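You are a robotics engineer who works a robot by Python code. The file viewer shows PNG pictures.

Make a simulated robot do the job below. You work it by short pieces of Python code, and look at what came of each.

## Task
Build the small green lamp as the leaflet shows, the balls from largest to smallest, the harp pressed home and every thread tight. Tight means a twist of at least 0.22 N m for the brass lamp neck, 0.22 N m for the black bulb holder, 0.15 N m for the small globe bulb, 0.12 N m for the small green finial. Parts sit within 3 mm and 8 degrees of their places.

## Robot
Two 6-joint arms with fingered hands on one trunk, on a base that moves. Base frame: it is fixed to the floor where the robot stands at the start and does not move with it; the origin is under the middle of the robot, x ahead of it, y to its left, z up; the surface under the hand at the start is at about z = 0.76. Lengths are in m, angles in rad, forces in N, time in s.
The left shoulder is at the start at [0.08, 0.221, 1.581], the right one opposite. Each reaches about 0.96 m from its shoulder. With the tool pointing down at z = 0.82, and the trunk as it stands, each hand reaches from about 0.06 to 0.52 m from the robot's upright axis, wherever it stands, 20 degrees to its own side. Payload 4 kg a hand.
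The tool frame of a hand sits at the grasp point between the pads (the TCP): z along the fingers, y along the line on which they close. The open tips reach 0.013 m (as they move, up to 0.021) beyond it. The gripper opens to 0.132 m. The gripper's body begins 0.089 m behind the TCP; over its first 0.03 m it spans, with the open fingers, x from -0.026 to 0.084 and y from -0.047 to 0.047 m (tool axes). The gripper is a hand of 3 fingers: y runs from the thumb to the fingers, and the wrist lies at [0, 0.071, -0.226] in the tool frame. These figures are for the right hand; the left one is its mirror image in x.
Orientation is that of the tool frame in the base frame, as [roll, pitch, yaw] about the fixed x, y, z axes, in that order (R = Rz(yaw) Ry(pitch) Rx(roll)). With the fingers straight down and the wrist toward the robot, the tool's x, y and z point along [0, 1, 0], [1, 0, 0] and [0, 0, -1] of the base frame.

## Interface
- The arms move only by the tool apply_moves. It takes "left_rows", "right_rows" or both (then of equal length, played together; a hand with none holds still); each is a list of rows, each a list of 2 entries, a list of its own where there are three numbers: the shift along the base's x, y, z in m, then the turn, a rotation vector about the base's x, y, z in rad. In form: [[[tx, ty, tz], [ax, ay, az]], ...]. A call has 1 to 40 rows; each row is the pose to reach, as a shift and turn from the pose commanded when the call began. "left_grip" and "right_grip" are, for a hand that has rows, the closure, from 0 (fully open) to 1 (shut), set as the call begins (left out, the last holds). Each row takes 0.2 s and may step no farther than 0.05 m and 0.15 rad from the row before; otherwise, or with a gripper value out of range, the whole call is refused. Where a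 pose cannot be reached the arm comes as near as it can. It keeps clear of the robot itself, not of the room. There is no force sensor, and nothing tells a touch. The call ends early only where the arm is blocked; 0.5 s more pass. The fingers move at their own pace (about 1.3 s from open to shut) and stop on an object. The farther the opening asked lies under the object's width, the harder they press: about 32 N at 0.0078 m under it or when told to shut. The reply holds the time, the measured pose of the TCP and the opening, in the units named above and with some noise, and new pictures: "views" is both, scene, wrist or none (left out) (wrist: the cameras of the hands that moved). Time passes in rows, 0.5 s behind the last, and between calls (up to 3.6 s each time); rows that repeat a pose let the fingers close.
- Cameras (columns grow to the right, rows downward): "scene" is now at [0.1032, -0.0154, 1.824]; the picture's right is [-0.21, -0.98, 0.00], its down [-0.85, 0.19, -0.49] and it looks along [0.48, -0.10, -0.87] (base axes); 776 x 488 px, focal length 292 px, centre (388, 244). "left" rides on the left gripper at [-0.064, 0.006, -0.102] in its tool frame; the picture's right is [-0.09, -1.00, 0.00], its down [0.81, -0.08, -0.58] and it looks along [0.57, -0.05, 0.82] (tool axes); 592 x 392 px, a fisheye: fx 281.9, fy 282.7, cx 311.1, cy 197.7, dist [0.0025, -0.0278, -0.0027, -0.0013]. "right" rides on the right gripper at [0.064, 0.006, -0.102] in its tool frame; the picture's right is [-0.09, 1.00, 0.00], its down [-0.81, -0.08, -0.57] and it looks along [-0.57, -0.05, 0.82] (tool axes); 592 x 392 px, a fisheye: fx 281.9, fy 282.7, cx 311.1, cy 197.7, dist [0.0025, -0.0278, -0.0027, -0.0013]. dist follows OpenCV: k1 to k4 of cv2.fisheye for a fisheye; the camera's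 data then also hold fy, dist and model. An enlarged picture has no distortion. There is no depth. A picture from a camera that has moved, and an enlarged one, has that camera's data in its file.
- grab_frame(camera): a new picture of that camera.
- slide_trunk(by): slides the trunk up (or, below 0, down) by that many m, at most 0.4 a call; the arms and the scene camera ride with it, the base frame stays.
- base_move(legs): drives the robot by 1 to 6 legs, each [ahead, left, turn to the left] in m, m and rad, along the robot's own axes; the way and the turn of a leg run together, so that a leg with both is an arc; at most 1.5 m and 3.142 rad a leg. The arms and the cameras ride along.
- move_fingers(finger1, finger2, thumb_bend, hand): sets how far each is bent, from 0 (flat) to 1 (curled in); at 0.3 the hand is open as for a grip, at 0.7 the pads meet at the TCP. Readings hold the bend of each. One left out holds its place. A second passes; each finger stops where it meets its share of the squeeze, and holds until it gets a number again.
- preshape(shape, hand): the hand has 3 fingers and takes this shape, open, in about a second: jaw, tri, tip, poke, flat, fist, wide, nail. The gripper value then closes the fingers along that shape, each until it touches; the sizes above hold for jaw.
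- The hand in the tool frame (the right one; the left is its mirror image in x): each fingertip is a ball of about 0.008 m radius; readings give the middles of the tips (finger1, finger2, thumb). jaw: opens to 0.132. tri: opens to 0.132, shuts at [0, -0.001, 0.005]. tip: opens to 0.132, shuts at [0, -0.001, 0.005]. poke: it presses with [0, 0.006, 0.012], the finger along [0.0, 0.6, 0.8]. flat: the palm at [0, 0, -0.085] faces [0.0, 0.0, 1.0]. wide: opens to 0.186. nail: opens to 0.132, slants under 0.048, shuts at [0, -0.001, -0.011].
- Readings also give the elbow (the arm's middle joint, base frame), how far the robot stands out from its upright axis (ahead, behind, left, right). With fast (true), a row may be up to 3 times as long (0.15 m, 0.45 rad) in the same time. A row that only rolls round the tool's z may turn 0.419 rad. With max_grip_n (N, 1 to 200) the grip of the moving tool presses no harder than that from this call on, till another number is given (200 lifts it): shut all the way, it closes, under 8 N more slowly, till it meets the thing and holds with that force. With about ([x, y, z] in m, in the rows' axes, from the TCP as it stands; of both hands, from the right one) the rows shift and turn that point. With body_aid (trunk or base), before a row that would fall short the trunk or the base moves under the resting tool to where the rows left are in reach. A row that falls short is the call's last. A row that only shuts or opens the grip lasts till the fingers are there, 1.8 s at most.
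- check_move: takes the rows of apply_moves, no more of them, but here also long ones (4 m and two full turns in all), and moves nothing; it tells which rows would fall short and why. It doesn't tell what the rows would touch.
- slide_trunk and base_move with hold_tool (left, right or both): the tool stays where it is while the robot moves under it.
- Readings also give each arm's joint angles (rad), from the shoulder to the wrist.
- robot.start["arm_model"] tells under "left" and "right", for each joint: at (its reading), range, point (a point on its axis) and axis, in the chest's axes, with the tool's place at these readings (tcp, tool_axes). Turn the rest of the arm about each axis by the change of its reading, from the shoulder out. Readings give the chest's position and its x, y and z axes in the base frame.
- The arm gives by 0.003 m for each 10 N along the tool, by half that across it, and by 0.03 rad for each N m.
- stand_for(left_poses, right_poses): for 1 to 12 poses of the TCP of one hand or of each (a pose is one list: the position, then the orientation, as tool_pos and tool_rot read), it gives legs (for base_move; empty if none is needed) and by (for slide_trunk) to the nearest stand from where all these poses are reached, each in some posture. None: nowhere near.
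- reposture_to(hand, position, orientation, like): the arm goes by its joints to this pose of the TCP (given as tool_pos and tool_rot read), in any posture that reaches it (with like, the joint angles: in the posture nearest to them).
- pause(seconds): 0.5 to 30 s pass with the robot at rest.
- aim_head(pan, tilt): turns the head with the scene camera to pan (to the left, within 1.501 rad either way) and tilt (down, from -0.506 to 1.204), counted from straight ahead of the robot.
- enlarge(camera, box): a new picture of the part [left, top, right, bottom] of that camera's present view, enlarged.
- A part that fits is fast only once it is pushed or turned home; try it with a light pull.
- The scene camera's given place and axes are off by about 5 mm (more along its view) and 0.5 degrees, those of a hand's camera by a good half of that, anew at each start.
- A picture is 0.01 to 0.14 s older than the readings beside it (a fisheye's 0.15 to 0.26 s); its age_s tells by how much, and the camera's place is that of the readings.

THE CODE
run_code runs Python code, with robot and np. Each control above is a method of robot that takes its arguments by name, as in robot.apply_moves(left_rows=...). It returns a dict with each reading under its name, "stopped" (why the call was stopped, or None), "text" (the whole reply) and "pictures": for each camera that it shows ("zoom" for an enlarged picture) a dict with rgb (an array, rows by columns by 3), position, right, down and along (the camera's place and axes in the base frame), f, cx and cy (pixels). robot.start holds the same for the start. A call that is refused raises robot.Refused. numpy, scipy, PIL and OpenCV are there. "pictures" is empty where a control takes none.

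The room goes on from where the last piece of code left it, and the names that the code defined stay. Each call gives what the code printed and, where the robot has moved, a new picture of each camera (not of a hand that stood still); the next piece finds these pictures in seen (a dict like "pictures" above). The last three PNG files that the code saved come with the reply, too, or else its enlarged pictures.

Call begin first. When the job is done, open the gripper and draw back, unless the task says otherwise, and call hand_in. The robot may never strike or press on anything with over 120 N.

Request:
begin()

```text
The code runs in /workdir/runs/start0.
t: 0.0
left_tool_pos: [0.6178, 0.1532, 0.9797]
left_tool_rot: [-3.14, 0.0, 1.571]
left_finger_gap: 0.1319
left_shape: jaw
left_bend: [0.3, 0.3, 0.3]
left_fingertips: [[-0.0122, 0.074, 0.0055], [0.0117, 0.074, 0.0056], [0.0003, -0.0747, 0.0043]]
left_joint angles: [-0.112, 0.785, 0.0, 0.496, 0.077, -1.972, 0.117]
left_elbow: [0.3708, 0.1863, 1.3406]
right_tool_pos: [0.608, -0.3088, 0.9804]
right_tool_rot: [-3.14, 0.001, 1.57]
right_finger_gap: 0.132
right_shape: jaw
right_bend: [0.3, 0.3, 0.3]
right_fingertips: [[0.0126, 0.0741, 0.0055], [-0.0124, 0.0737, 0.0052], [-0.0003, -0.0742, 0.0041]]
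right_joint angles: [0.147, 0.723, 0.0, 0.614, -0.103, -2.025, -0.157]
right_elbow: [0.3493, -0.2606, 1.325]
trunk travel left (down, up): [-0.834, 0.006]
robot x, y, heading: [0.0044, 0.0001, 0.001]
stands out: [0.747, 0.29, 0.299, 0.353]
chest position: [0.0049, -0.0007, 1.5806]
chest axes: [[1.0, 0.0, -0.0037], [0.0, 1.0, 0.0004], [0.0037, -0.0004, 1.0]]
head pan, tilt: [-0.215, 1.052]
at 0 s; pictures: scene, right, left
```

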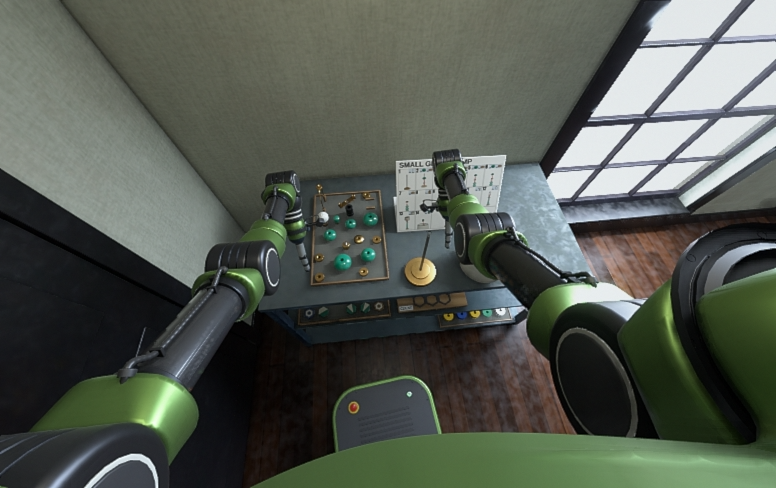

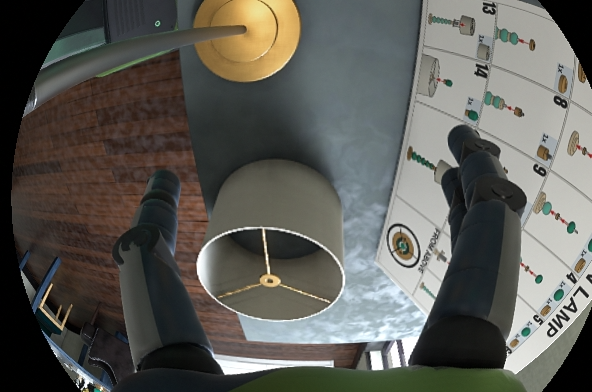

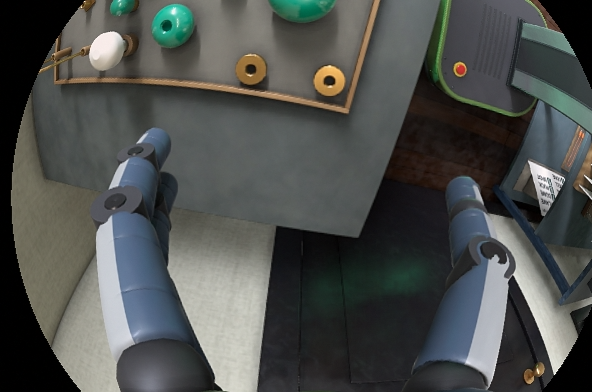

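```python
from PIL import Image
import json
print(robot.start.keys())
print(json.dumps(robot.start['arm_model'], default=lambda o: np.array(o).tolist()))
def save(p,name):
    Image.fromarray(np.asarray(p['rgb']).astype(np.uint8)).save(name)
r=robot.enlarge(camera='scene', box=[295,175,405,295]); save(r['pictures']['zoom'],'a.png')
print({k:v for k,v in r['pictures']['zoom'].items() if k!='rgb'}, r['pictures']['zoom']['rgb'].shape)
r=robot.enlarge(camera='scene', box=[385,145,515,245]); save(r['pictures']['zoom'],'b.png')
r=robot.enlarge(camera='scene', box=[280,220,540,350]); save(r['pictures']['zoom'],'c.png')
```

```text
dict_keys(['stopped', 'text', 't', 'left_tool_pos', 'left_tool_rot', 'left_finger_gap', 'left_shape', 'left_bend', 'left_fingertips', 'left_joint angles', 'left_elbow', 'right_tool_pos', 'right_tool_rot', 'right_finger_gap', 'right_shape', 'right_bend', 'right_fingertips', 'right_joint angles', 'right_elbow', 'trunk travel left (down, up)', 'robot x, y, heading', 'stands out', 'chest position', 'chest axes', 'head pan, tilt', 'pictures', 'arm_model'])
{"left": {"at": [-0.11188, 0.78487, 0.0, 0.4955, 0.07767, -1.97187, 0.11624], "range": [[-1.8675, 1.8675], [-1.15192, 2.16421], [0.0, 0.0], [0.03491, 2.56563], [-2.86234, 2.86234], [-2.00713, 2.00713], [-3.00197, 3.00197]], "point": [[0.0737, 0.2216, 0.1039], [0.0741, 0.2215, 0.0003], [0.1534, 0.2126, -0.079], [0.365, 0.1889, -0.2371], [0.4587, 0.1784, -0.3044], [0.6804, 0.1535, -0.3702], [0.6357, 0.1534, -0.4241]], "axis": [[-0.0037, 0.0004, 1.0], [-0.1116, -0.9938, 0.0], [0.0, 0.0, 0.0], [-0.1116, -0.9938, 0.0], [-0.9532, 0.107, 0.2829], [-0.0894, -0.9932, 0.0744], [0.6381, 0.0003, 0.7699]], "slides": [false, false, false, false, false, false, false], "tcp": [0.611, 0.1534, -0.5963], "tool_axes": [[0.0001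, 1.0, -0.0004], [1.0, -0.0001, 0.0061], [0.0061, -0.0004, -1.0]]}, "right": {"at": [0.14591, 0.72169, 0.0, 0.61488, -0.10385, -2.02493, -0.15795], "range": [[-1.8675, 1.8675], [-1.15192, 2.16421], [0.0, 0.0], [0.03491, 2.56563], [-2.86234, 2.86234], [-2.00713, 2.00713], [-3.00197, 3.00197]], "point": [[0.0737, -0.2201, 0.1041], [0.0741, -0.2201, 0.0005], [0.148, -0.231, -0.0837], [0.3484, -0.2604, -0.2549], [0.4452, -0.2746, -0.3168], [0.6692, -0.3075, -0.3699], [0.6246, -0.3075, -0.4238]], "axis": [[0.0037, -0.0004, -1.0], [-0.1453, -0.9894, -0.0001], [0.0, 0.0, 0.0], [-0.1453, -0.9894, -0.0001], [0.9632, -0.1415, -0.2284], [-0.1212, -0.9875, 0.1008], [-0.638, -0.0003, -0.77]], "slides": [false, false, false, false, false, false, false], "tcp": [0.5999, -0.3076, -0.596], "tool_axes": [[0.0, 1.0, -0.0004], [1.0, 0.0, 0.0062], [0.0062, -0.0004, -1.0]]}}
{'position': array([ 0.1032, -0.0154,  1.824 ]), 'right': array([-2.13e-01, -9.77e-01,  4.00e-04]), 'down': array([-0.8509,  0.1853, -0.4915]), 'along': array([ 0.4801, -0.105 , -0.8709]), 'f': 1187.9, 'cx': 542.5, 'cy': 280.6, 'age_s': 0.039} (488, 776, 3)
at 0 s; pictures: a.png, b.png, c.png
```

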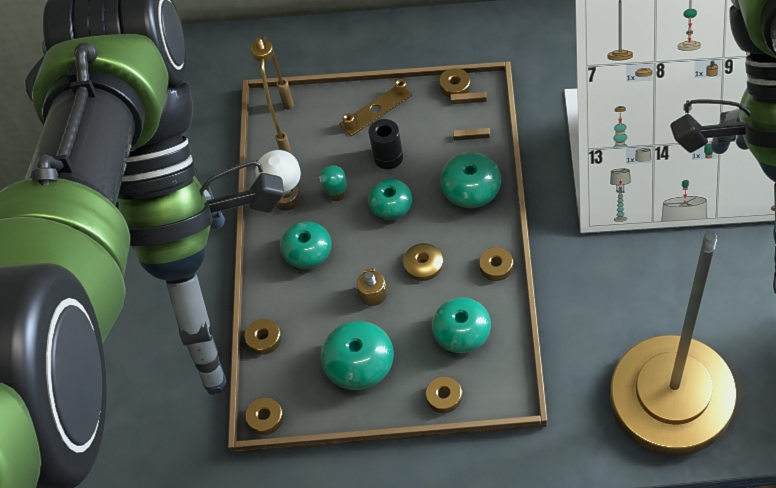

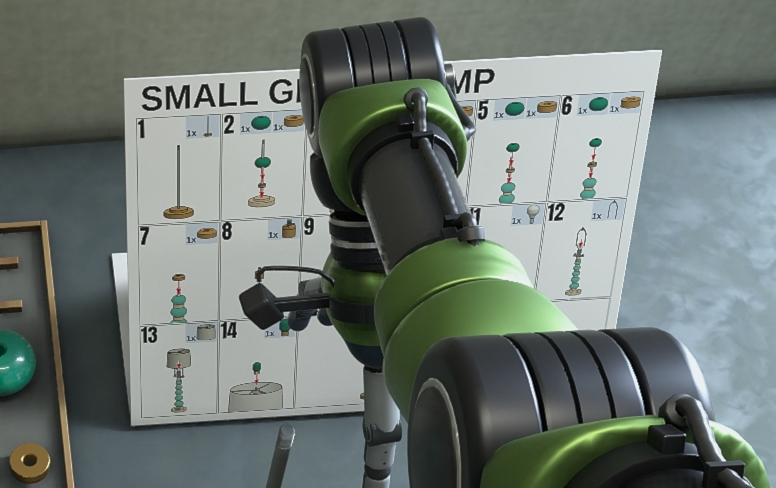

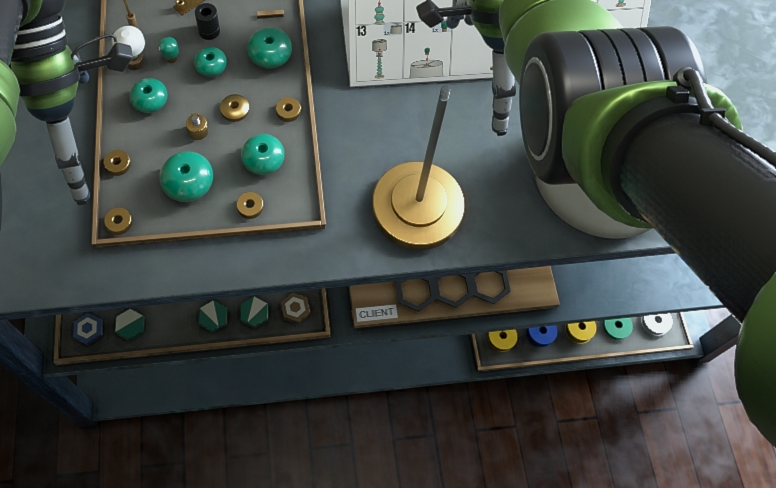

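```python
import cv2
from scipy.spatial.transform import Rotation as Ro
np.set_printoptions(precision=4,suppress=True,linewidth=150)
def ray(p,u,v):
    if 'dist' in p and p['dist'] is not None:
        K=np.array([[p['f'],0,p['cx']],[0,p.get('fy',p['f']),p['cy']],[0,0,1.]])
        x,y=cv2.fisheye.undistortPoints(np.array([[[u,v]]],float),K,np.array(p['dist'],float))[0,0]
    else:
        x=(u-p['cx'])/p['f']; y=(v-p['cy'])/p['f']
    d=np.array(p['along'])+x*np.array(p['right'])+y*np.array(p['down'])
    return np.array(p['position'],float), d/np.linalg.norm(d)
def onz(p,u,v,z):
    o,d=ray(p,u,v); return o+d*(z-o[2])/d[2]
def proj(p,X):
    d=np.array(X,float)-np.array(p['position']); c=np.array([d@p['right'],d@p['down'],d@p['along']])
    if 'dist' in p and p['dist'] is not None:
        r=np.hypot(c[0],c[1]); th=np.arctan2(r,c[2]); k=p['dist']
        td=th*(1+k[0]*th**2+k[1]*th**4+k[2]*th**6+k[3]*th**8)
        return np.array([p['cx']+p['f']*td*c[0]/r,p['cy']+p.get('fy',p['f'])*td*c[1]/r])
    return np.array([p['cx']+p['f']*c[0]/c[2],p['cy']+p['f']*c[1]/c[2]])
def tri(*obs):
    A=np.zeros((3,3));b=np.zeros(3);rs=[ray(*o) for o in obs]
    for o,d in rs:
        M=np.eye(3)-np.outer(d,d);A+=M;b+=M@o
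    X=np.linalg.solve(A,b)
    return X,[float(np.round(np.linalg.norm(np.cross(X-o,d)),4)) for o,d in rs]
P0=robot.start['pictures']
print({k:v for k,v in P0['right'].items() if k!='rgb'})
s=P0['scene']
print('base',onz(s,421,270,0.77), tri((s,421.5,269),(P0['right'],244,30)))
for n,uv in dict(trayNL=(311,285),trayNR=(389,280),trayFR=(380,190),trayFL=(314,195),tableNL=(258,310),tableNR=(590,278),tableFR=(540,162),leafBL=(397,232)).items(): print(n,onz(s,*uv,0.76))
print('shade',onz(P0['right'],270,280,0.87),onz(P0['right'],275,160,0.76))
print(robot.start['text'])
```

```text
{'position': array([ 0.6135, -0.2443,  1.0804]), 'right': array([ 0.9958, -0.092 , -0.0009]), 'down': array([-0.0748, -0.8146,  0.5751]), 'along': array([-0.0536, -0.5726, -0.8181]), 'f': 281.9, 'cx': 311.1, 'cy': 197.7, 'fy': 282.7, 'dist': array([ 0.0025, -0.0278, -0.0027, -0.0013]), 'model': 'fisheye', 'age_s': 0.175}
base [ 0.5415 -0.2446  0.77  ] (array([ 0.543 , -0.2429,  0.7777]), [0.0032, 0.0032])
trayNL [0.575  0.1867 0.76  ]
trayNR [ 0.531  -0.1131  0.76  ]
trayFR [ 0.9806 -0.1688  0.76  ]
trayFL [1.0164 0.1349 0.76  ]
tableNL [0.5177 0.3873 0.76  ]
tableNR [ 0.3713 -0.8859  0.76  ]
tableFR [ 0.9863 -0.9817  0.76  ]
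leafBL [ 0.7392 -0.1939  0.76  ]
shade [ 0.5395 -0.507   0.87  ] [ 0.5518 -0.4056  0.76  ]
t: 0.0
left_tool_pos: [0.6178, 0.1532, 0.9797]
left_tool_rot: [-3.14, 0.0, 1.571]
left_finger_gap: 0.1319
left_shape: jaw
left_bend: [0.3, 0.3, 0.3]
left_fingertips: [[-0.0122, 0.074, 0.0055], [0.0117, 0.074, 0.0056], [0.0003, -0.0747, 0.0043]]
left_joint angles: [-0.112, 0.785, 0.0, 0.496, 0.077, -1.972, 0.117]
left_elbow: [0.3708, 0.1863, 1.3406]
right_tool_pos: [0.608, -0.3088, 0.9804]
right_tool_rot: [-3.14, 0.001, 1.57]
right_finger_gap: 0.132
right_shape: jaw
right_bend: [0.3, 0.3, 0.3]
right_fingertips: [[0.0126, 0.0741, 0.0055], [-0.0124, 0.0737, 0.0052], [-0.0003, -0.0742, 0.0041]]
right_joint angles: [0.147, 0.723, 0.0, 0.614, -0.103, -2.025, -0.157]
right_elbow: [0.3493, -0.2606, 1.325]
trunk travel left (down, up): [-0.834, 0.006]
robot x, y, heading: [0.0044, 0.0001, 0.001]
stands out: [0.747, 0.29, 0.299, 0.353]
chest position: [0.0049, -0.0007, 1.5806]
chest axes: [[1.0, 0.0, -0.0037], [0.0, 1.0, 0.0004], [0.0037, -0.0004, 1.0]]
head pan, tilt: [-0.215, 1.052]
at 0 s; pictures: none, as the robot has not moved
```

```python
S={'last':robot.start}
def Rm(rpy): return Ro.from_euler('xyz',rpy).as_matrix()
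def pose(h):
    r=S['last']; return np.array(r[h+'_tool_pos'],float),Rm(r[h+'_tool_rot'])
CMD={h:pose(h) for h in('left','right')}
def upd(r):
    if 'left_tool_pos' in r: S['last']=r
    return r
def resync(h=None):
    for k in ([h] if h else ['left','right']): CMD[k]=pose(k)
def path_rows(h,wps,step=0.04,astep=0.13,hold=0):
    p0,R0=CMD[h]; rows=[]; pc,Rc=p0,R0
    for w in wps:
        p,R=w[0],w[1]
        p=pc if p is None else np.array(p,float); R=Rc if R is None else R
        st=w[2] if len(w)>2 else step
        rv=Ro.from_matrix(R@Rc.T).as_rotvec()
        n=max(1,int(np.ceil(max(np.linalg.norm(p-pc)/st,np.linalg.norm(rv)/astep)-1e-6)))
        for i in range(1,n+1):
            rows.append((pc+(p-pc)*i/n, Ro.from_rotvec(rv*i/n).as_matrix()@Rc))
        pc,Rc=p,R
    rows+= [rows[-1]]*hold
    return rows
def rel(h,rows):
    p0,R0=CMD[h]
    return [[(p-p0).tolist(),Ro.from_matrix(R@R0.T).as_rotvec().tolist()] for p,R in rows]
def rep(h):
    r=S['last'];p,R=pose(h)
    print(h,'pos',p,'dev(mm)',np.round((p-CMD[h][0])*1000,1),'rdev',np.round(Ro.from_matrix(R@CMD[h][1].T).as_rotvec(),3),'gap',r[h+'_finger_gap'],'q',np.round(r[h+'_joint angles'],2),'t',r['t'])
def play(h,rows,grip=None,quiet=False,**kw):
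    for i in range(0,len(rows),40):
        ch=rows[i:i+40]; a={h+'_rows':rel(h,ch)}
        if grip is not None: a[h+'_grip']=grip
        r=upd(robot.apply_moves(**a,**kw))
        if r['stopped']:
            print('STOPPED',r['stopped']); resync(h); rep(h); return r
        CMD[h]=ch[-1]
    if not quiet: rep(h)
    return r
def go(h,p=None,R=None,grip=None,step=0.04,astep=0.13,hold=0,**kw):
    return play(h,path_rows(h,[(p,R)],step,astep,hold),grip,**kw)
def gos(h,wps,grip=None,step=0.04,astep=0.13,hold=0,**kw):
    return play(h,path_rows(h,wps,step,astep,hold),grip,**kw)
def mv(h,d,**kw): return go(h,CMD[h][0]+np.array(d,float),**kw)
def chk(h,wps):
    rows=path_rows(h,wps,step=0.1,astep=0.3)
    r=robot.check_move(**{h+'_rows':rel(h,rows[:40])}); print(r['text']); return r
def zoom(cam,box,name=None):
    p=robot.enlarge(camera=cam,box=[int(round(b)) for b in box])['pictures']['zoom']
    if name: save(p,name)
    return p
def grab(cam,name=None):
    r=robot.grab_frame(camera=cam); p=r['pictures'][cam]
    if name: save(p,name)
    return p
DOWN=np.array([[0,1,0],[1,0,0],[0,0,-1.]]).T
def Rz(a): return Ro.from_rotvec([0,0,a]).as_matrix()
def Ry(a): return Ro.from_rotvec([0,a,0]).as_matrix()
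def Rx(a): return Ro.from_rotvec([a,0,0]).as_matrix()
o,d=ray(s,429,232); t=(0.543-o[0])/d[0]; print('rodtop',o+t*d)
chk('right',[([0.58,-0.33,1.06],None),([0.45,-0.62,1.06],None)])
```

```text
rodtop [ 0.543  -0.2418  1.0529]
right hand would fall short: row 1, 2, 3, 4, 5 (row 1: joint 5 at its end (1 is at the shoulder); short by 0.087 m and 0.0 rad; no clear posture reaches the last pose from here; it does with the base 0.45 m ahead and 0.0 to the left; it does with the tool turned by [0.0, -0.524, 0.0] rad about the base axes; with body_aid the robot looks for a place from which the rows are in reach)
right fingertips at the last pose, as now bent (base frame): [[0.521, -0.607, 1.057], [0.521, -0.631, 1.057], [0.372, -0.619, 1.058]]
at 0 s; pictures: scene
```

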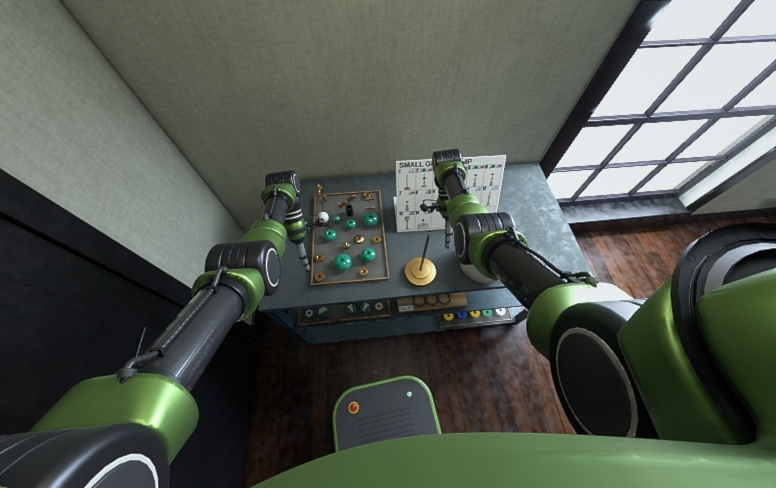

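```python
from scipy.optimize import least_squares
AM=robot.start['arm_model']
def chest():
    r=S['last']; return np.array(r['chest position'],float),np.array(r['chest axes'],float).T
def rotm(a,t):
    K=np.array([[0,-a[2],a[1]],[a[2],0,-a[0]],[-a[1],a[0],0]]); return np.eye(3)+np.sin(t)*K+(1-np.cos(t))*K@K
JI=[0,1,3,4,5,6]
MOD={}
for h in AM:
    m=AM[h]; ax=np.array(m['axis'],float); 
    for i in JI: ax[i]/=np.linalg.norm(ax[i])
    U,_,Vt=np.linalg.svd(np.array(m['tool_axes'],float).T)
    MOD[h]=dict(at=np.array(m['at']),rng=np.array(m['range']),pt=np.array(m['point']),ax=ax,tcp=np.array(m['tcp']),R=U@Vt)
def fk(h,q,ch=None,full=False):
    m=MOD[h]; cp,cR=ch if ch is not None else chest()
    R=cR.copy(); t=cp.copy(); pts=[];axs=[]
    for i in JI:
        pts.append(R@m['pt'][i]+t); axs.append(R@m['ax'][i])
        Ri=rotm(m['ax'][i],q[i]-m['at'][i]); t=t+R@(m['pt'][i]-Ri@m['pt'][i]); R=R@Ri
    p=R@m['tcp']+t; Rt=R@m['R']
    return (p,Rt,np.array(pts),np.array(axs)) if full else (p,Rt)
def ik(h,p,R,q0,ch=None,it=60):
    q=np.array(q0,float); m=MOD[h]; lo,hi=m['rng'][:,0],m['rng'][:,1]
    for k in range(it):
        pp,RR,pts,axs=fk(h,q,ch,True)
        e=np.r_[p-pp,0.3*Ro.from_matrix(R@RR.T).as_rotvec()]
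        if np.linalg.norm(e)<1e-4: return q,True
        J=np.vstack([np.cross(axs,pp-pts).T,0.3*axs.T])
        dq=J.T@np.linalg.solve(J@J.T+1e-4*np.eye(6),e); n=np.abs(dq).max()
        if n>0.5: dq*=0.5/n
        q[JI]+=dq; q=np.clip(q,lo,hi)
    return q,False
def ikall(h,p,R,ch=None):
    out=[]
    for a in(-2,-0.7,0.7,2):
      for b in(-1.2,1.2):
        for c in(-2.2,0,2.2):
            q,ok=ik(h,np.array(p,float),R,[0,0.8,0,1.0,a,b,c],ch,40)
            if ok and not any(np.abs(q-o).max()<0.05 for o in out): out.append(q)
    return out
def qnow(h): return np.array(S['last'][h+'_joint angles'],float)
def margin(h,q):
    r=MOD[h]['rng']; return min(min(q[i]-r[i,0],r[i,1]-q[i]) for i in JI)
def sim(h,wps,q=None,ch=None,verbose=True):
    q=qnow(h) if q is None else q; qs=[];mj=0
    for i,(p,R) in enumerate(path_rows(h,wps,0.03,0.1)):
        q2,ok=ik(h,p,R,q,ch); mj=max(mj,np.abs(q2-q).max()); q=q2; qs.append(q)
        if not ok:
            if verbose: print('sim fail at row',i,p,np.round(q,2))
            return None
    if verbose: print('sim ok; end q',np.round(q,2),'min margin',round(min(margin(h,x) for x in qs),2),'max jump',round(mj,2))
    return qs
print(fk('right',qnow('right')))
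import time
t0=time.time()
for z in (0.8,1.06,1.25):
  for yaw in (0,45,90,120,150,180,-150,-120,-90,-45):
    for h in ('right','left'):
        print(z,yaw,h,[np.round(q[JI],2).tolist() for q in ikall(h,[0.543,-0.243,z],Rz(np.radians(yaw))@DOWN)])
print(time.time()-t0)
```

```text
(array([ 0.603 , -0.3086,  0.9827]), array([[ 0.002 ,  1.    ,  0.003 ],
       [ 1.    , -0.002 ,  0.0001],
       [ 0.0002,  0.003 , -1.    ]]))
0.8 0 right []
0.8 0 left []
0.8 45 right []
0.8 45 left []
0.8 90 right []
0.8 90 left []
0.8 120 right [[-0.09, 0.34, 0.67, -0.86, -0.88, -1.48], [-0.09, 0.34, 0.67, 2.28, 0.88, 1.66]]
0.8 120 left []
0.8 150 right [[-0.03, 0.23, 0.84, -0.69, -0.56, -2.08], [-0.03, 0.23, 0.84, 2.45, 0.56, 1.06]]
0.8 150 left []
0.8 180 right []
0.8 180 left []
0.8 -150 right [[0.14, 0.24, 0.82, -2.39, 0.62, -1.2], [0.14, 0.24, 0.82, 0.76, -0.62, 1.94]]
0.8 -150 left []
0.8 -120 right [[0.19, 0.37, 0.62, 0.86, -0.93, 1.39], [0.19, 0.37, 0.62, -2.28, 0.93, -1.75]]
0.8 -120 left []
0.8 -90 right []
0.8 -90 left []
0.8 -45 right []
0.8 -45 left []
1.06 0 right []
1.06 0 left []
1.06 45 right []
1.06 45 left []
1.06 90 right [[-0.1, 0.24, 1.61, -0.73, -1.85, -1.68], [-0.1, 0.24, 1.61, 2.41, 1.85, 1.46]]
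1.06 90 left [[-0.7, 0.68, 0.92, 0.56, -1.17, 2.16], [-0.7, 0.68, 0.92, -2.58, 1.17, -0.98]]
1.06 120 right [[-0.09, 0.15, 1.74, -0.62, -1.55, -2.1], [-0.09, 0.15, 1.74, 2.52, 1.55, 1.04]]
1.06 120 left [[-0.75, 0.6, 1.06, 0.22, -0.99, 2.79]]
1.06 150 right [[-0.03, 0.08, 1.82, -0.36, -1.3, -2.6], [-0.03, 0.08, 1.82, 2.78, 1.3, 0.54]]
1.06 150 left [[-0.82, 0.6, 1.06, -0.22, -0.99, -2.79]]
1.06 180 right []
1.06 180 left [[-0.87, 0.68, 0.92, -0.56, -1.17, -2.17], [-0.87, 0.68, 0.92, 2.58, 1.17, 0.98]]
1.06 -150 right [[0.14, 0.09, 1.81, -2.72, 1.34, -0.64], [0.14, 0.09, 1.81, 0.42, -1.34, 2.5]]
1.06 -150 left [[-0.89, 0.84, 0.62, -0.7, -1.39, -1.62], [-0.89, 0.84, 0.62, 2.44, 1.39, 1.52]]
1.06 -120 right [[0.19, 0.17, 1.72, -2.49, 1.61, -1.12], [0.19, 0.17, 1.72, 0.65, -1.61, 2.02]]
1.06 -120 left []
1.06 -90 right [[0.2, 0.26, 1.59, 0.73, -1.91, 1.6], [0.2, 0.26, 1.59, -2.41, 1.91, -1.54]]
1.06 -90 left []
1.06 -45 right []
1.06 -45 left []
1.25 0 right []
1.25 0 left []
1.25 45 right []
1.25 45 left [[-0.68, 0.95, 0.98, 0.74, -1.91, 1.73], [-0.68, 0.94, 0.98, -2.4, 1.91, -1.41]]
1.25 90 right []
1.25 90 left [[-0.7, 0.78, 1.3, 0.51, -1.58, 2.41], [-0.7, 0.78, 1.3, -2.63, 1.58, -0.73]]
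1.25 120 right [[-0.09, 0.38, 2.03, -0.69, -1.97, -2.42], [-0.09, 0.38, 2.03, 2.46, 1.97, 0.72]]
1.25 120 left [[-0.75, 0.73, 1.4, 0.19, -1.46, 2.89]]
1.25 150 right [[-0.03, 0.32, 2.12, -0.36, -1.81, -2.79], [-0.03, 0.32, 2.12, 2.78, 1.81, 0.36]]
1.25 150 left [[-0.82, 0.73, 1.4, -0.19, -1.46, -2.89]]
1.25 180 right []
1.25 180 left [[-0.87, 0.78, 1.3, -0.51, -1.58, -2.41], [-0.87, 0.78, 1.3, 2.63, 1.58, 0.73]]
1.25 -150 right [[0.14, 0.33, 2.11, -2.72, 1.83, -0.42], [0.14, 0.33, 2.11, 0.42, -1.83, 2.72]]
1.25 -150 left [[-0.89, 0.88, 1.11, -0.71, -1.79, -1.96], [-0.89, 0.88, 1.11, 2.43, 1.79, 1.18]]
1.25 -120 right []
1.25 -120 left []
1.25 -90 right []
1.25 -90 left []
1.25 -45 right []
1.25 -45 left []
18.459526538848877
at 0 s; pictures: none, as the robot has not moved
```

```python
w=[([0.60,-0.34,1.03],Ry(-0.45)@DOWN),([0.47,-0.66,1.05],Rz(-0.75)@Ry(-0.55)@DOWN)]
if sim('right',w):
    gos('right',w)
    zoom('scene',[390,150,510,238],'a.png')
    zoom('scene',[392,158,456,200],'b.png')
    zoom('scene',[446,155,510,197],'c.png')
```

```text
sim fail at row 0 [ 0.6064 -0.315   0.9903] [ 0.16  0.62  0.    0.83 -0.1  -2.01 -0.18]
at 0 s; pictures: none, as the robot has not moved
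```

```python
w=[([0.61,-0.315,0.985],Ry(-0.25)@DOWN),([0.60,-0.36,1.03],Ry(-0.55)@DOWN),([0.47,-0.66,1.05],Rz(-0.75)@Ry(-0.6)@DOWN)]
q=qnow('right'); q[5]=-2.0
chk('right',w)
if sim('right',w):
    gos('right',w)
    zoom('scene',[390,150,510,238],'a.png')
    zoom('scene',[392,158,456,200],'b.png')
    zoom('scene',[446,155,510,197],'c.png')
```

```text
right hand would fall short: row 1, 2, 3, 4, 5, 6 (row 1: joint 5 at its end (1 is at the shoulder); short by 0.008 m and 0.227 rad; another posture of the arm reaches the last pose; with body_aid the robot looks for a place from which the rows are in reach)
right fingertips at the last pose, as now bent (base frame): [[0.522, -0.694, 1.089], [0.506, -0.711, 1.089], [0.423, -0.619, 1.006]]
sim fail at row 0 [ 0.6087 -0.3109  0.9819] [ 0.15  0.65  0.    0.76 -0.1  -2.01 -0.17]
at 0 s; pictures: scene
```

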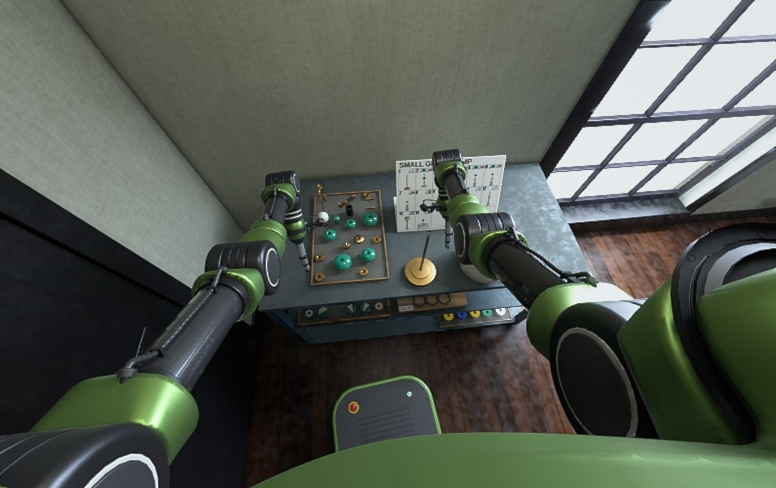

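```python
def jrows(h,qs,step=0.04,astep=0.13):
    q=qnow(h); p0,R0=fk(h,q); dp=CMD[h][0]-p0; dR=CMD[h][1]@R0.T
    rows=[]; last=CMD[h]
    for qt in qs:
        qt=np.array(qt,float); N=200; prev=None; ql=q.copy()
        for i in range(1,N+1):
            qi=q+(qt-q)*i/N; p,R=fk(h,qi); p=p+dp; R=dR@R
            if i==N or np.linalg.norm(p-last[0])>step or Ro.from_matrix(R@last[1].T).magnitude()>astep or np.abs(qi-ql).max()>0.2:
                rows.append((p,R)); last=(p,R); ql=qi
        q=qt
    return rows
q=qnow('right'); q1=q.copy(); q1[5]=-1.95; q1[0]=0.4; q1[1]+=0.02
q2=q1.copy(); q2[0]=0.95; q2[5]=-1.8;q2[3]+=0.15
rows=jrows('right',[q1,q2])
for p,R in rows: print(p,R[:,2])
print(robot.check_move(right_rows=rel('right',rows))['text'])
```

```text
[ 0.6083 -0.3488  0.9821] [ 0.0253 -0.0066 -0.9997]
[ 0.6056 -0.3894  0.9839] [ 0.0512 -0.0162 -0.9986]
[ 0.5999 -0.4295  0.9859] [ 0.0754 -0.0291 -0.9967]
[ 0.5961 -0.4485  0.9869] [ 0.0862 -0.0365 -0.9956]
[ 0.5888 -0.488   0.9914] [ 0.117  -0.0588 -0.9914]
[ 0.5784 -0.5275  0.9963] [ 0.1449 -0.0854 -0.9858]
[ 0.5655 -0.5651  1.0013] [ 0.1684 -0.1145 -0.9791]
[ 0.5497 -0.6024  1.0067] [ 0.1885 -0.1467 -0.9711]
[ 0.5309 -0.6389  1.0124] [ 0.2047 -0.1818 -0.9618]
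[ 0.5103 -0.6731  1.0182] [ 0.2164 -0.2177 -0.9517]
[ 0.487  -0.7062  1.0242] [ 0.2241 -0.2554 -0.9405]
[ 0.4611 -0.738   1.0306] [ 0.2276 -0.2945 -0.9282]
[ 0.4503 -0.7501  1.0332] [ 0.2278 -0.3101 -0.923 ]
every row is in reach
right fingertips at the last pose, as now bent (base frame): [[0.506, -0.79, 1.058], [0.489, -0.807, 1.059], [0.398, -0.702, 1.002]]
at 0 s; pictures: scene
```

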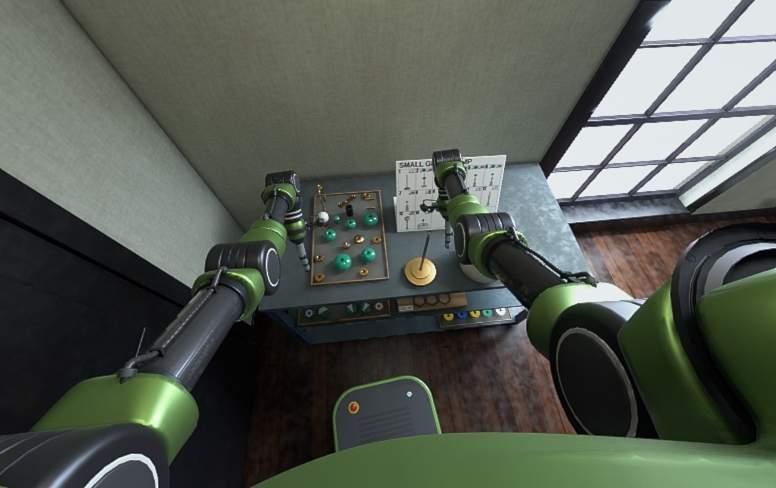

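```python
pts=[tri((s,401.0,213.6),(P0['right'],489,10)),tri((s,417,192.3),(P0['right'],561,98)),tri((s,466.4,161),(P0['right'],558,312))]
print(pts)
if pts[2][0][0]>0.74 and pts[1][0][0]>0.73:
    play('right',rows)
    zoom('scene',[390,150,510,238],'a.png')
    zoom('scene',[392,158,456,200],'b.png')
    zoom('scene',[446,155,510,197],'c.png')
```

```text
[(array([ 0.782 , -0.2186,  0.8321]), [0.0018, 0.0018]), (array([ 0.7981, -0.2807,  0.9286]), [0.0029, 0.0029]), (array([ 0.8671, -0.4925,  0.989 ]), [0.0049, 0.0049])]
right pos [ 0.4484 -0.7493  1.033 ] dev(mm) [-1.9  0.8 -0.2] rdev [0.001 0.    0.002] gap 0.132 q [ 0.95  0.74  0.    0.78 -0.11 -1.81 -0.16] t 3.4
at 3 s; pictures: scene, right, a.png, b.png, c.png
```

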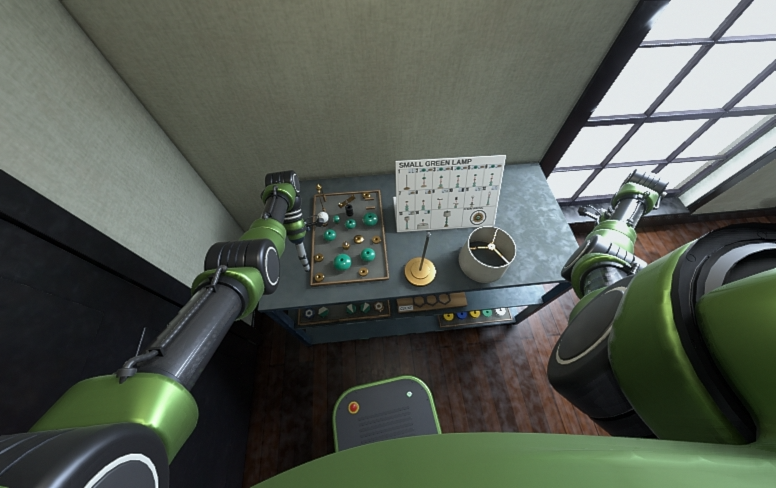

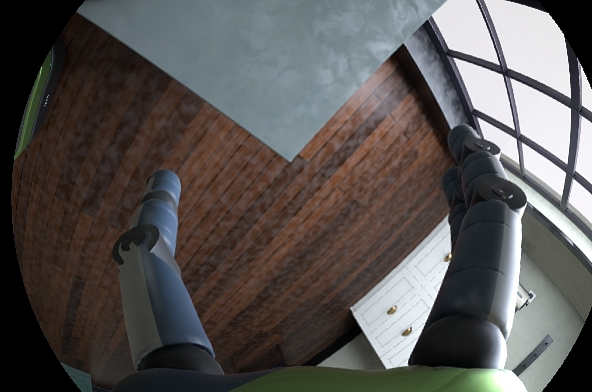

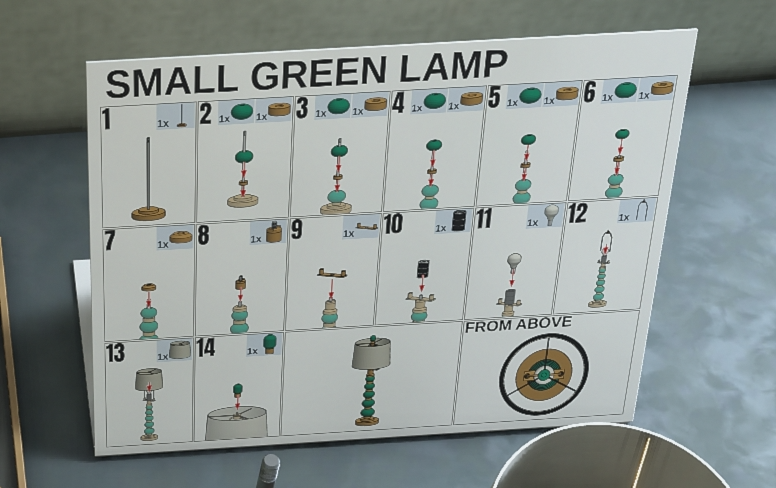

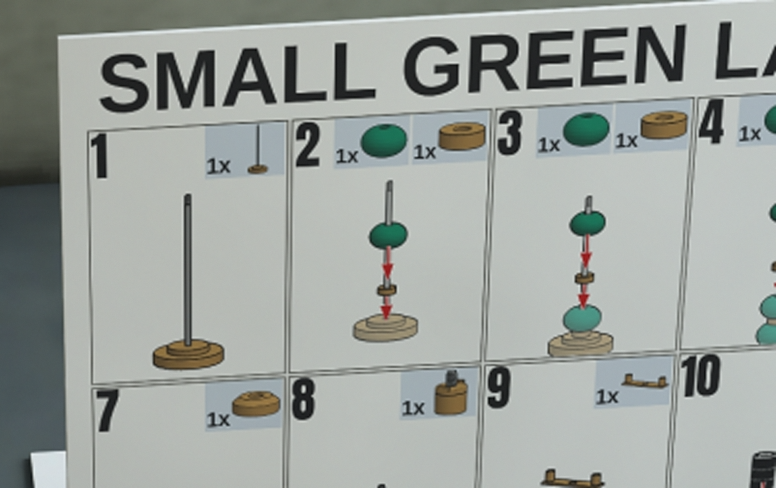

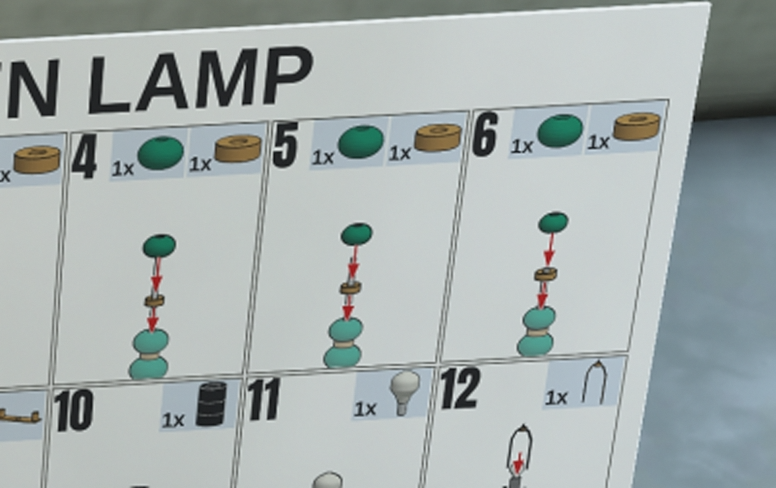

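```python
zoom('scene',[394,188,458,234],'a.png')
zoom('scene',[444,184,508,230],'b.png')
zoom('scene',[310,180,384,228],'c.png')
```

```text
at 3 s; pictures: a.png, b.png, c.png
```

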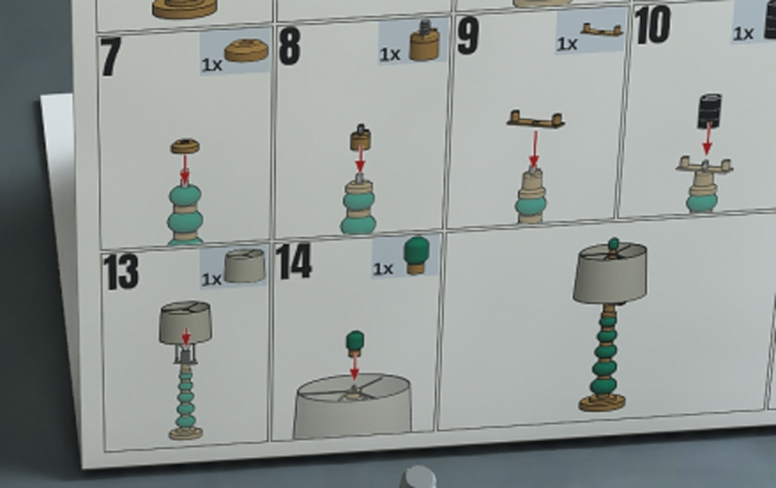

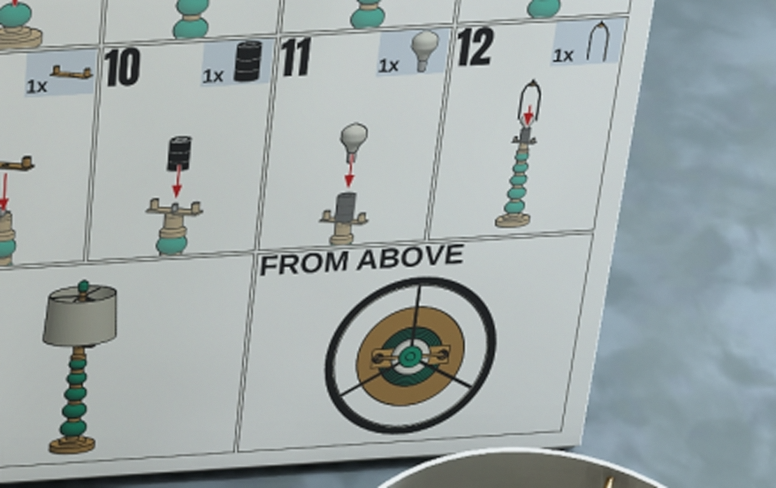

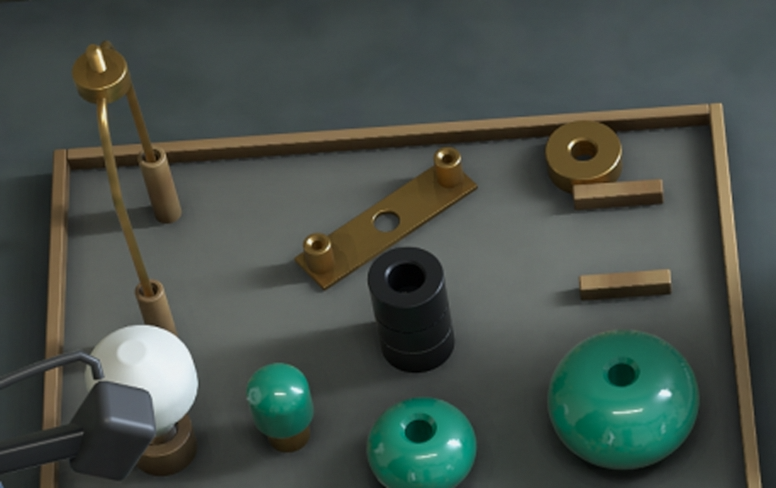

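```python
ims=[]
for sh in ['tri','tip','nail','jaw']:
    upd(robot.preshape(shape=sh,hand='right'))
    print(sh,S['last']['right_fingertips'],S['last']['right_bend'])
    for g in (0.5,0.75,1.0):
        r=go('right',grip=g,hold=3,quiet=True)
        print('  ',g,r['right_finger_gap'],r['right_fingertips'],r['right_bend'])
        if g==0.75: ims.append(grab('right')['rgb'])
Image.fromarray(np.vstack([np.hstack(ims[:2]),np.hstack(ims[2:])])).save('a.png')
rep('right')
```

```text
tri [[0.0126, 0.0741, 0.0055], [-0.0124, 0.0737, 0.0052], [-0.0003, -0.0742, 0.0041]] [0.3, 0.3, 0.3]
   0.5 0.0656 [[0.0121, 0.0407, 0.005], [-0.0116, 0.0406, 0.0048], [-0.0003, -0.0418, 0.0035]] [0.5, 0.5, 0.5]
   0.75 0.0328 [[0.0127, 0.0244, 0.0049], [-0.012, 0.0245, 0.0041], [0.001, -0.0251, 0.0043]] [0.6, 0.6, 0.6]
   1.0 0.0 [[0.0118, 0.0013, 0.0026], [-0.0114, 0.0002, 0.0028], [-0.0002, 0.0028, -0.0004]] [0.73, 0.73, 0.74]
tip [[0.0119, 0.0701, 0.0074], [-0.0118, 0.0704, 0.0068], [-0.0003, -0.0699, 0.0052]] [0.32, 0.32, 0.3]
   0.5 0.0657 [[0.0122, 0.0412, 0.005], [-0.0123, 0.0417, 0.005], [0.0002, -0.0417, 0.0037]] [0.5, 0.5, 0.5]
   0.75 0.0321 [[0.0121, 0.0238, 0.005], [-0.012, 0.0234, 0.0051], [-0.0001, -0.025, 0.0037]] [0.6, 0.6, 0.6]
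   1.0 0.0 [[0.0117, -0.0005, 0.0029], [-0.0125, -0.0009, 0.0034], [0.0004, 0.0018, -0.0007]] [0.74, 0.74, 0.76]
nail [[0.0119, 0.0672, 0.0073], [-0.0121, 0.0658, 0.0073], [0.0003, -0.0708, 0.0057]] [0.34, 0.34, 0.3]
   0.5 0.0661 [[0.0124, 0.0409, 0.0014], [-0.0125, 0.041, 0.0003], [0.0003, -0.0413, 0.0003]] [0.51, 0.51, 0.48]
   0.75 0.0333 [[0.0122, 0.0251, -0.0109], [-0.0115, 0.0248, -0.011], [0.0001, -0.0244, -0.0123]] [0.65, 0.65, 0.48]
   1.0 0.0002 [[0.0123, 0.0022, -0.0121], [-0.0117, 0.002, -0.0115], [0.0008, -0.0009, -0.0156]] [0.77, 0.77, 0.63]
jaw [[0.0121, 0.0711, 0.0067], [-0.0116, 0.0713, 0.0066], [0.0, -0.0713, 0.0069]] [0.32, 0.32, 0.31]
   0.5 0.0652 [[0.0116, 0.0405, 0.0047], [-0.0122, 0.0403, 0.0048], [0.0005, -0.0419, 0.0039]] [0.5, 0.5, 0.5]
   0.75 0.0322 [[0.0114, 0.024, 0.0048], [-0.0114, 0.0244, 0.005], [0.0004, -0.025, 0.0046]] [0.6, 0.6, 0.6]
   1.0 0.0001 [[0.0116, -0.0002, 0.0019], [-0.0117, 0.0005, 0.002], [0.0003, 0.0017, 0.0003]] [0.74, 0.74, 0.74]
right pos [ 0.4483 -0.7483  1.0339] dev(mm) [-2.   1.8  0.7] rdev [0.004 0.    0.005] gap 0.0001 q [ 0.95  0.72  0.    0.8  -0.11 -1.82 -0.16] t 32.9
at 33 s; pictures: scene, right, a.png
```

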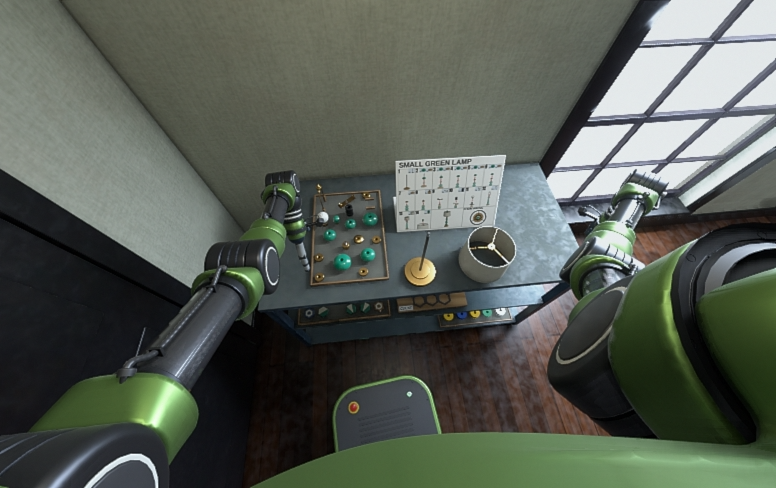

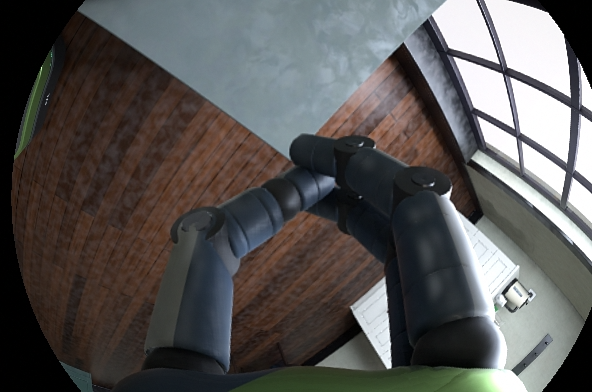

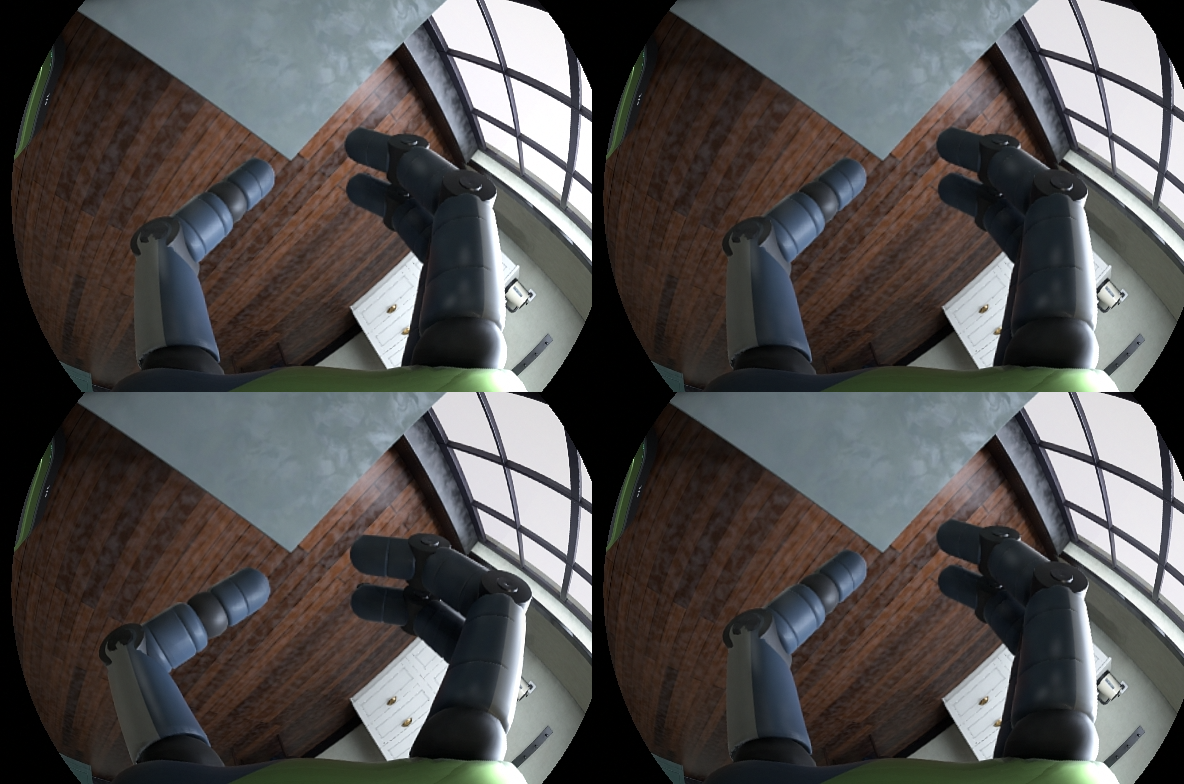

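```python
L0=P0['left']
e=tri((s,353,408),(L0,460,69)); print('estop',e)
print('base front',onz(s,383,377,e[0][2]),onz(s,335,395,e[0][2]),onz(s,428,385,e[0][2]))
print('spacer NL',tri((s,319.5,276.6),(L0,330,79)),tri((s,319,257.4),(L0,251,67)))
print('tray corner',tri((s,311,285),(L0,349,111)))
print('table corner',onz(L0,360,237,0.76),onz(L0,437,10,0.76),onz(L0,45,178,0.76))
R1=seen['right']; print('table right corner',onz(R1,291,161,0.76),onz(R1,90,10,0.76),onz(R1,440,5,0.76))
s2=seen['scene']
zoom('scene',[450,218,530,290],'a.png')
zoom('scene',[385,225,465,292],'b.png')
print(S['last']['text'])
```

```text
estop (array([0.142 , 0.1408, 0.2406]), [0.0041, 0.0041])
base front [ 0.2425 -0.021   0.2406] [0.2142 0.2211 0.2406] [ 0.1606 -0.2288  0.2406]
spacer NL (array([0.598 , 0.1479, 0.7705]), [0.0014, 0.0014]) (array([0.6875, 0.1423, 0.7609]), [0.002, 0.002])
tray corner (array([0.5714, 0.184 , 0.7671]), [0.0014, 0.0014])
table corner [0.5194 0.3822 0.76  ] [0.4848 0.0415 0.76  ] [1.1398 0.3145 0.76  ]
table right corner [ 0.3878 -0.9044  0.76  ] [ 0.4371 -0.5308  0.76  ] [ 0.7639 -0.9419  0.76  ]
t: 32.9
left_tool_pos: [0.6174, 0.1527, 0.9801]
left_tool_rot: [-3.138, -0.002, 1.571]
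left_finger_gap: 0.1319
left_shape: jaw
left_bend: [0.3, 0.3, 0.3]
left_fingertips: [[-0.0122, 0.074, 0.0055], [0.0117, 0.074, 0.0056], [0.0003, -0.0747, 0.0043]]
left_joint angles: [-0.11, 0.791, 0.0, 0.482, 0.077, -1.967, 0.115]
left_elbow: [0.3725, 0.1895, 1.3457]
right_tool_pos: [0.4483, -0.7483, 1.0339]
right_tool_rot: [2.754, 0.058, 0.784]
right_finger_gap: 0.0001
right_shape: jaw
right_bend: [0.74, 0.74, 0.74]
right_fingertips: [[0.0116, -0.0002, 0.0019], [-0.0117, 0.0005, 0.002], [0.0003, 0.0017, 0.0003]]
right_joint angles: [0.949, 0.724, 0.0, 0.803, -0.106, -1.819, -0.161]
right_elbow: [0.2412, -0.4448, 1.3241]
right joints allow a turn about the tool's z of: [3.142, -2.793]
trunk travel left (down, up): [-0.834, 0.006]
robot x, y, heading: [0.0044, 0.0001, 0.001]
stands out: [0.747, 0.29, 0.297, 0.785]
chest position: [0.0046, -0.0025, 1.5807]
chest axes: [[1.0, 0.0, -0.0031], [0.0, 1.0, 0.0016], [0.0031, -0.0016, 1.0]]
head pan, tilt: [-0.215, 1.052]
at 33 s; pictures: a.png, b.png
```

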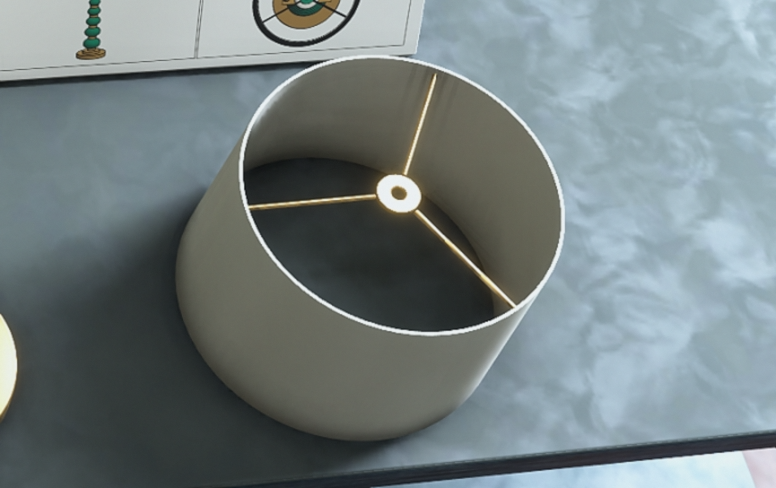

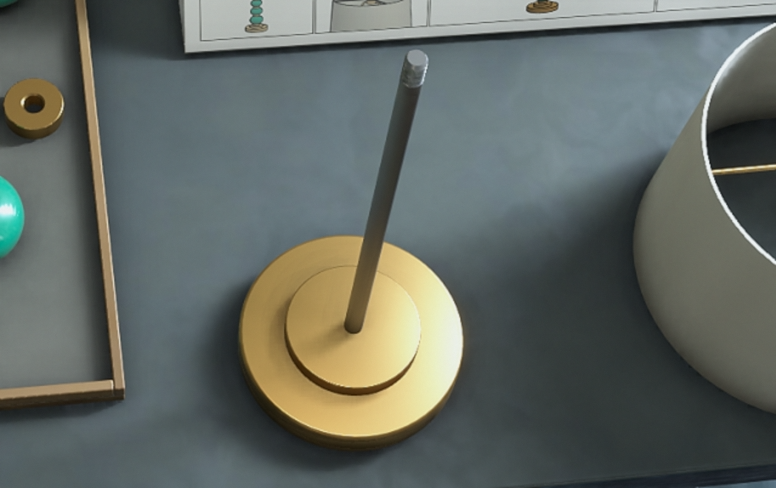

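```python
go('right',grip=0.0,quiet=True)
w=[([0.62,0.17,0.985],Rz(0.5)@DOWN),([0.60,0.25,1.0],Rz(1.57)@DOWN),([0.58,0.30,1.04],Ry(-0.5)@Rz(1.57)@DOWN)]
if sim('left',w):
    chk('left',w)
    gos('left',w)
    r=upd(robot.base_move(legs=[[0.14,-0.07,-0.1]])); print(r['text']); resync()
```

```text
sim ok; end q [ 0.37  0.11  0.    1.65  0.82 -1.58  1.1 ] min margin 0.07 max jump 0.13
every row is in reach
left fingertips at the last pose, as now bent (base frame): [[0.591, 0.374, 1.044], [0.57, 0.374, 1.032], [0.58, 0.225, 1.039]]
left pos [0.5778 0.3004 1.0423] dev(mm) [-2.2  0.4  2.3] rdev [ 0.003 -0.001  0.003] gap 0.1319 q [ 0.37  0.09  0.    1.68  0.82 -1.59  1.11] t 38.6
t: 41.0
left_tool_pos: [0.7407, 0.1616, 1.0429]
left_tool_rot: [3.137, 0.501, 3.036]
left_finger_gap: 0.1319
left_shape: jaw
left_bend: [0.3, 0.3, 0.3]
left_fingertips: [[-0.0122, 0.074, 0.0055], [0.0117, 0.074, 0.0056], [0.0003, -0.0747, 0.0043]]
left_joint angles: [0.372, 0.091, 0.0, 1.677, 0.822, -1.593, 1.11]
left_elbow: [0.3044, 0.1551, 1.2097]
right_tool_pos: [0.5011, -0.8663, 1.0353]
right_tool_rot: [2.752, 0.061, 0.677]
right_finger_gap: 0.132
right_shape: jaw
right_bend: [0.3, 0.3, 0.29]
right_fingertips: [[0.0125, 0.0731, 0.0058], [-0.0117, 0.0731, 0.0055], [0.0003, -0.0746, 0.0039]]
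right_joint angles: [0.948, 0.726, 0.0, 0.798, -0.106, -1.817, -0.159]
right_elbow: [0.3295, -0.5474, 1.3254]
trunk travel left (down, up): [-0.834, 0.006]
robot x, y, heading: [0.1328, -0.0732, -0.106]
stands out: [0.6, 0.29, 0.436, 0.818]
chest position: [0.1385, -0.0781, 1.5815]
chest axes: [[0.9946, -0.1042, -0.0013], [0.1042, 0.9946, 0.0006], [0.0012, -0.0007, 1.0]]
head pan, tilt: [-0.215, 1.054]
at 41 s; pictures: scene, right, left
```

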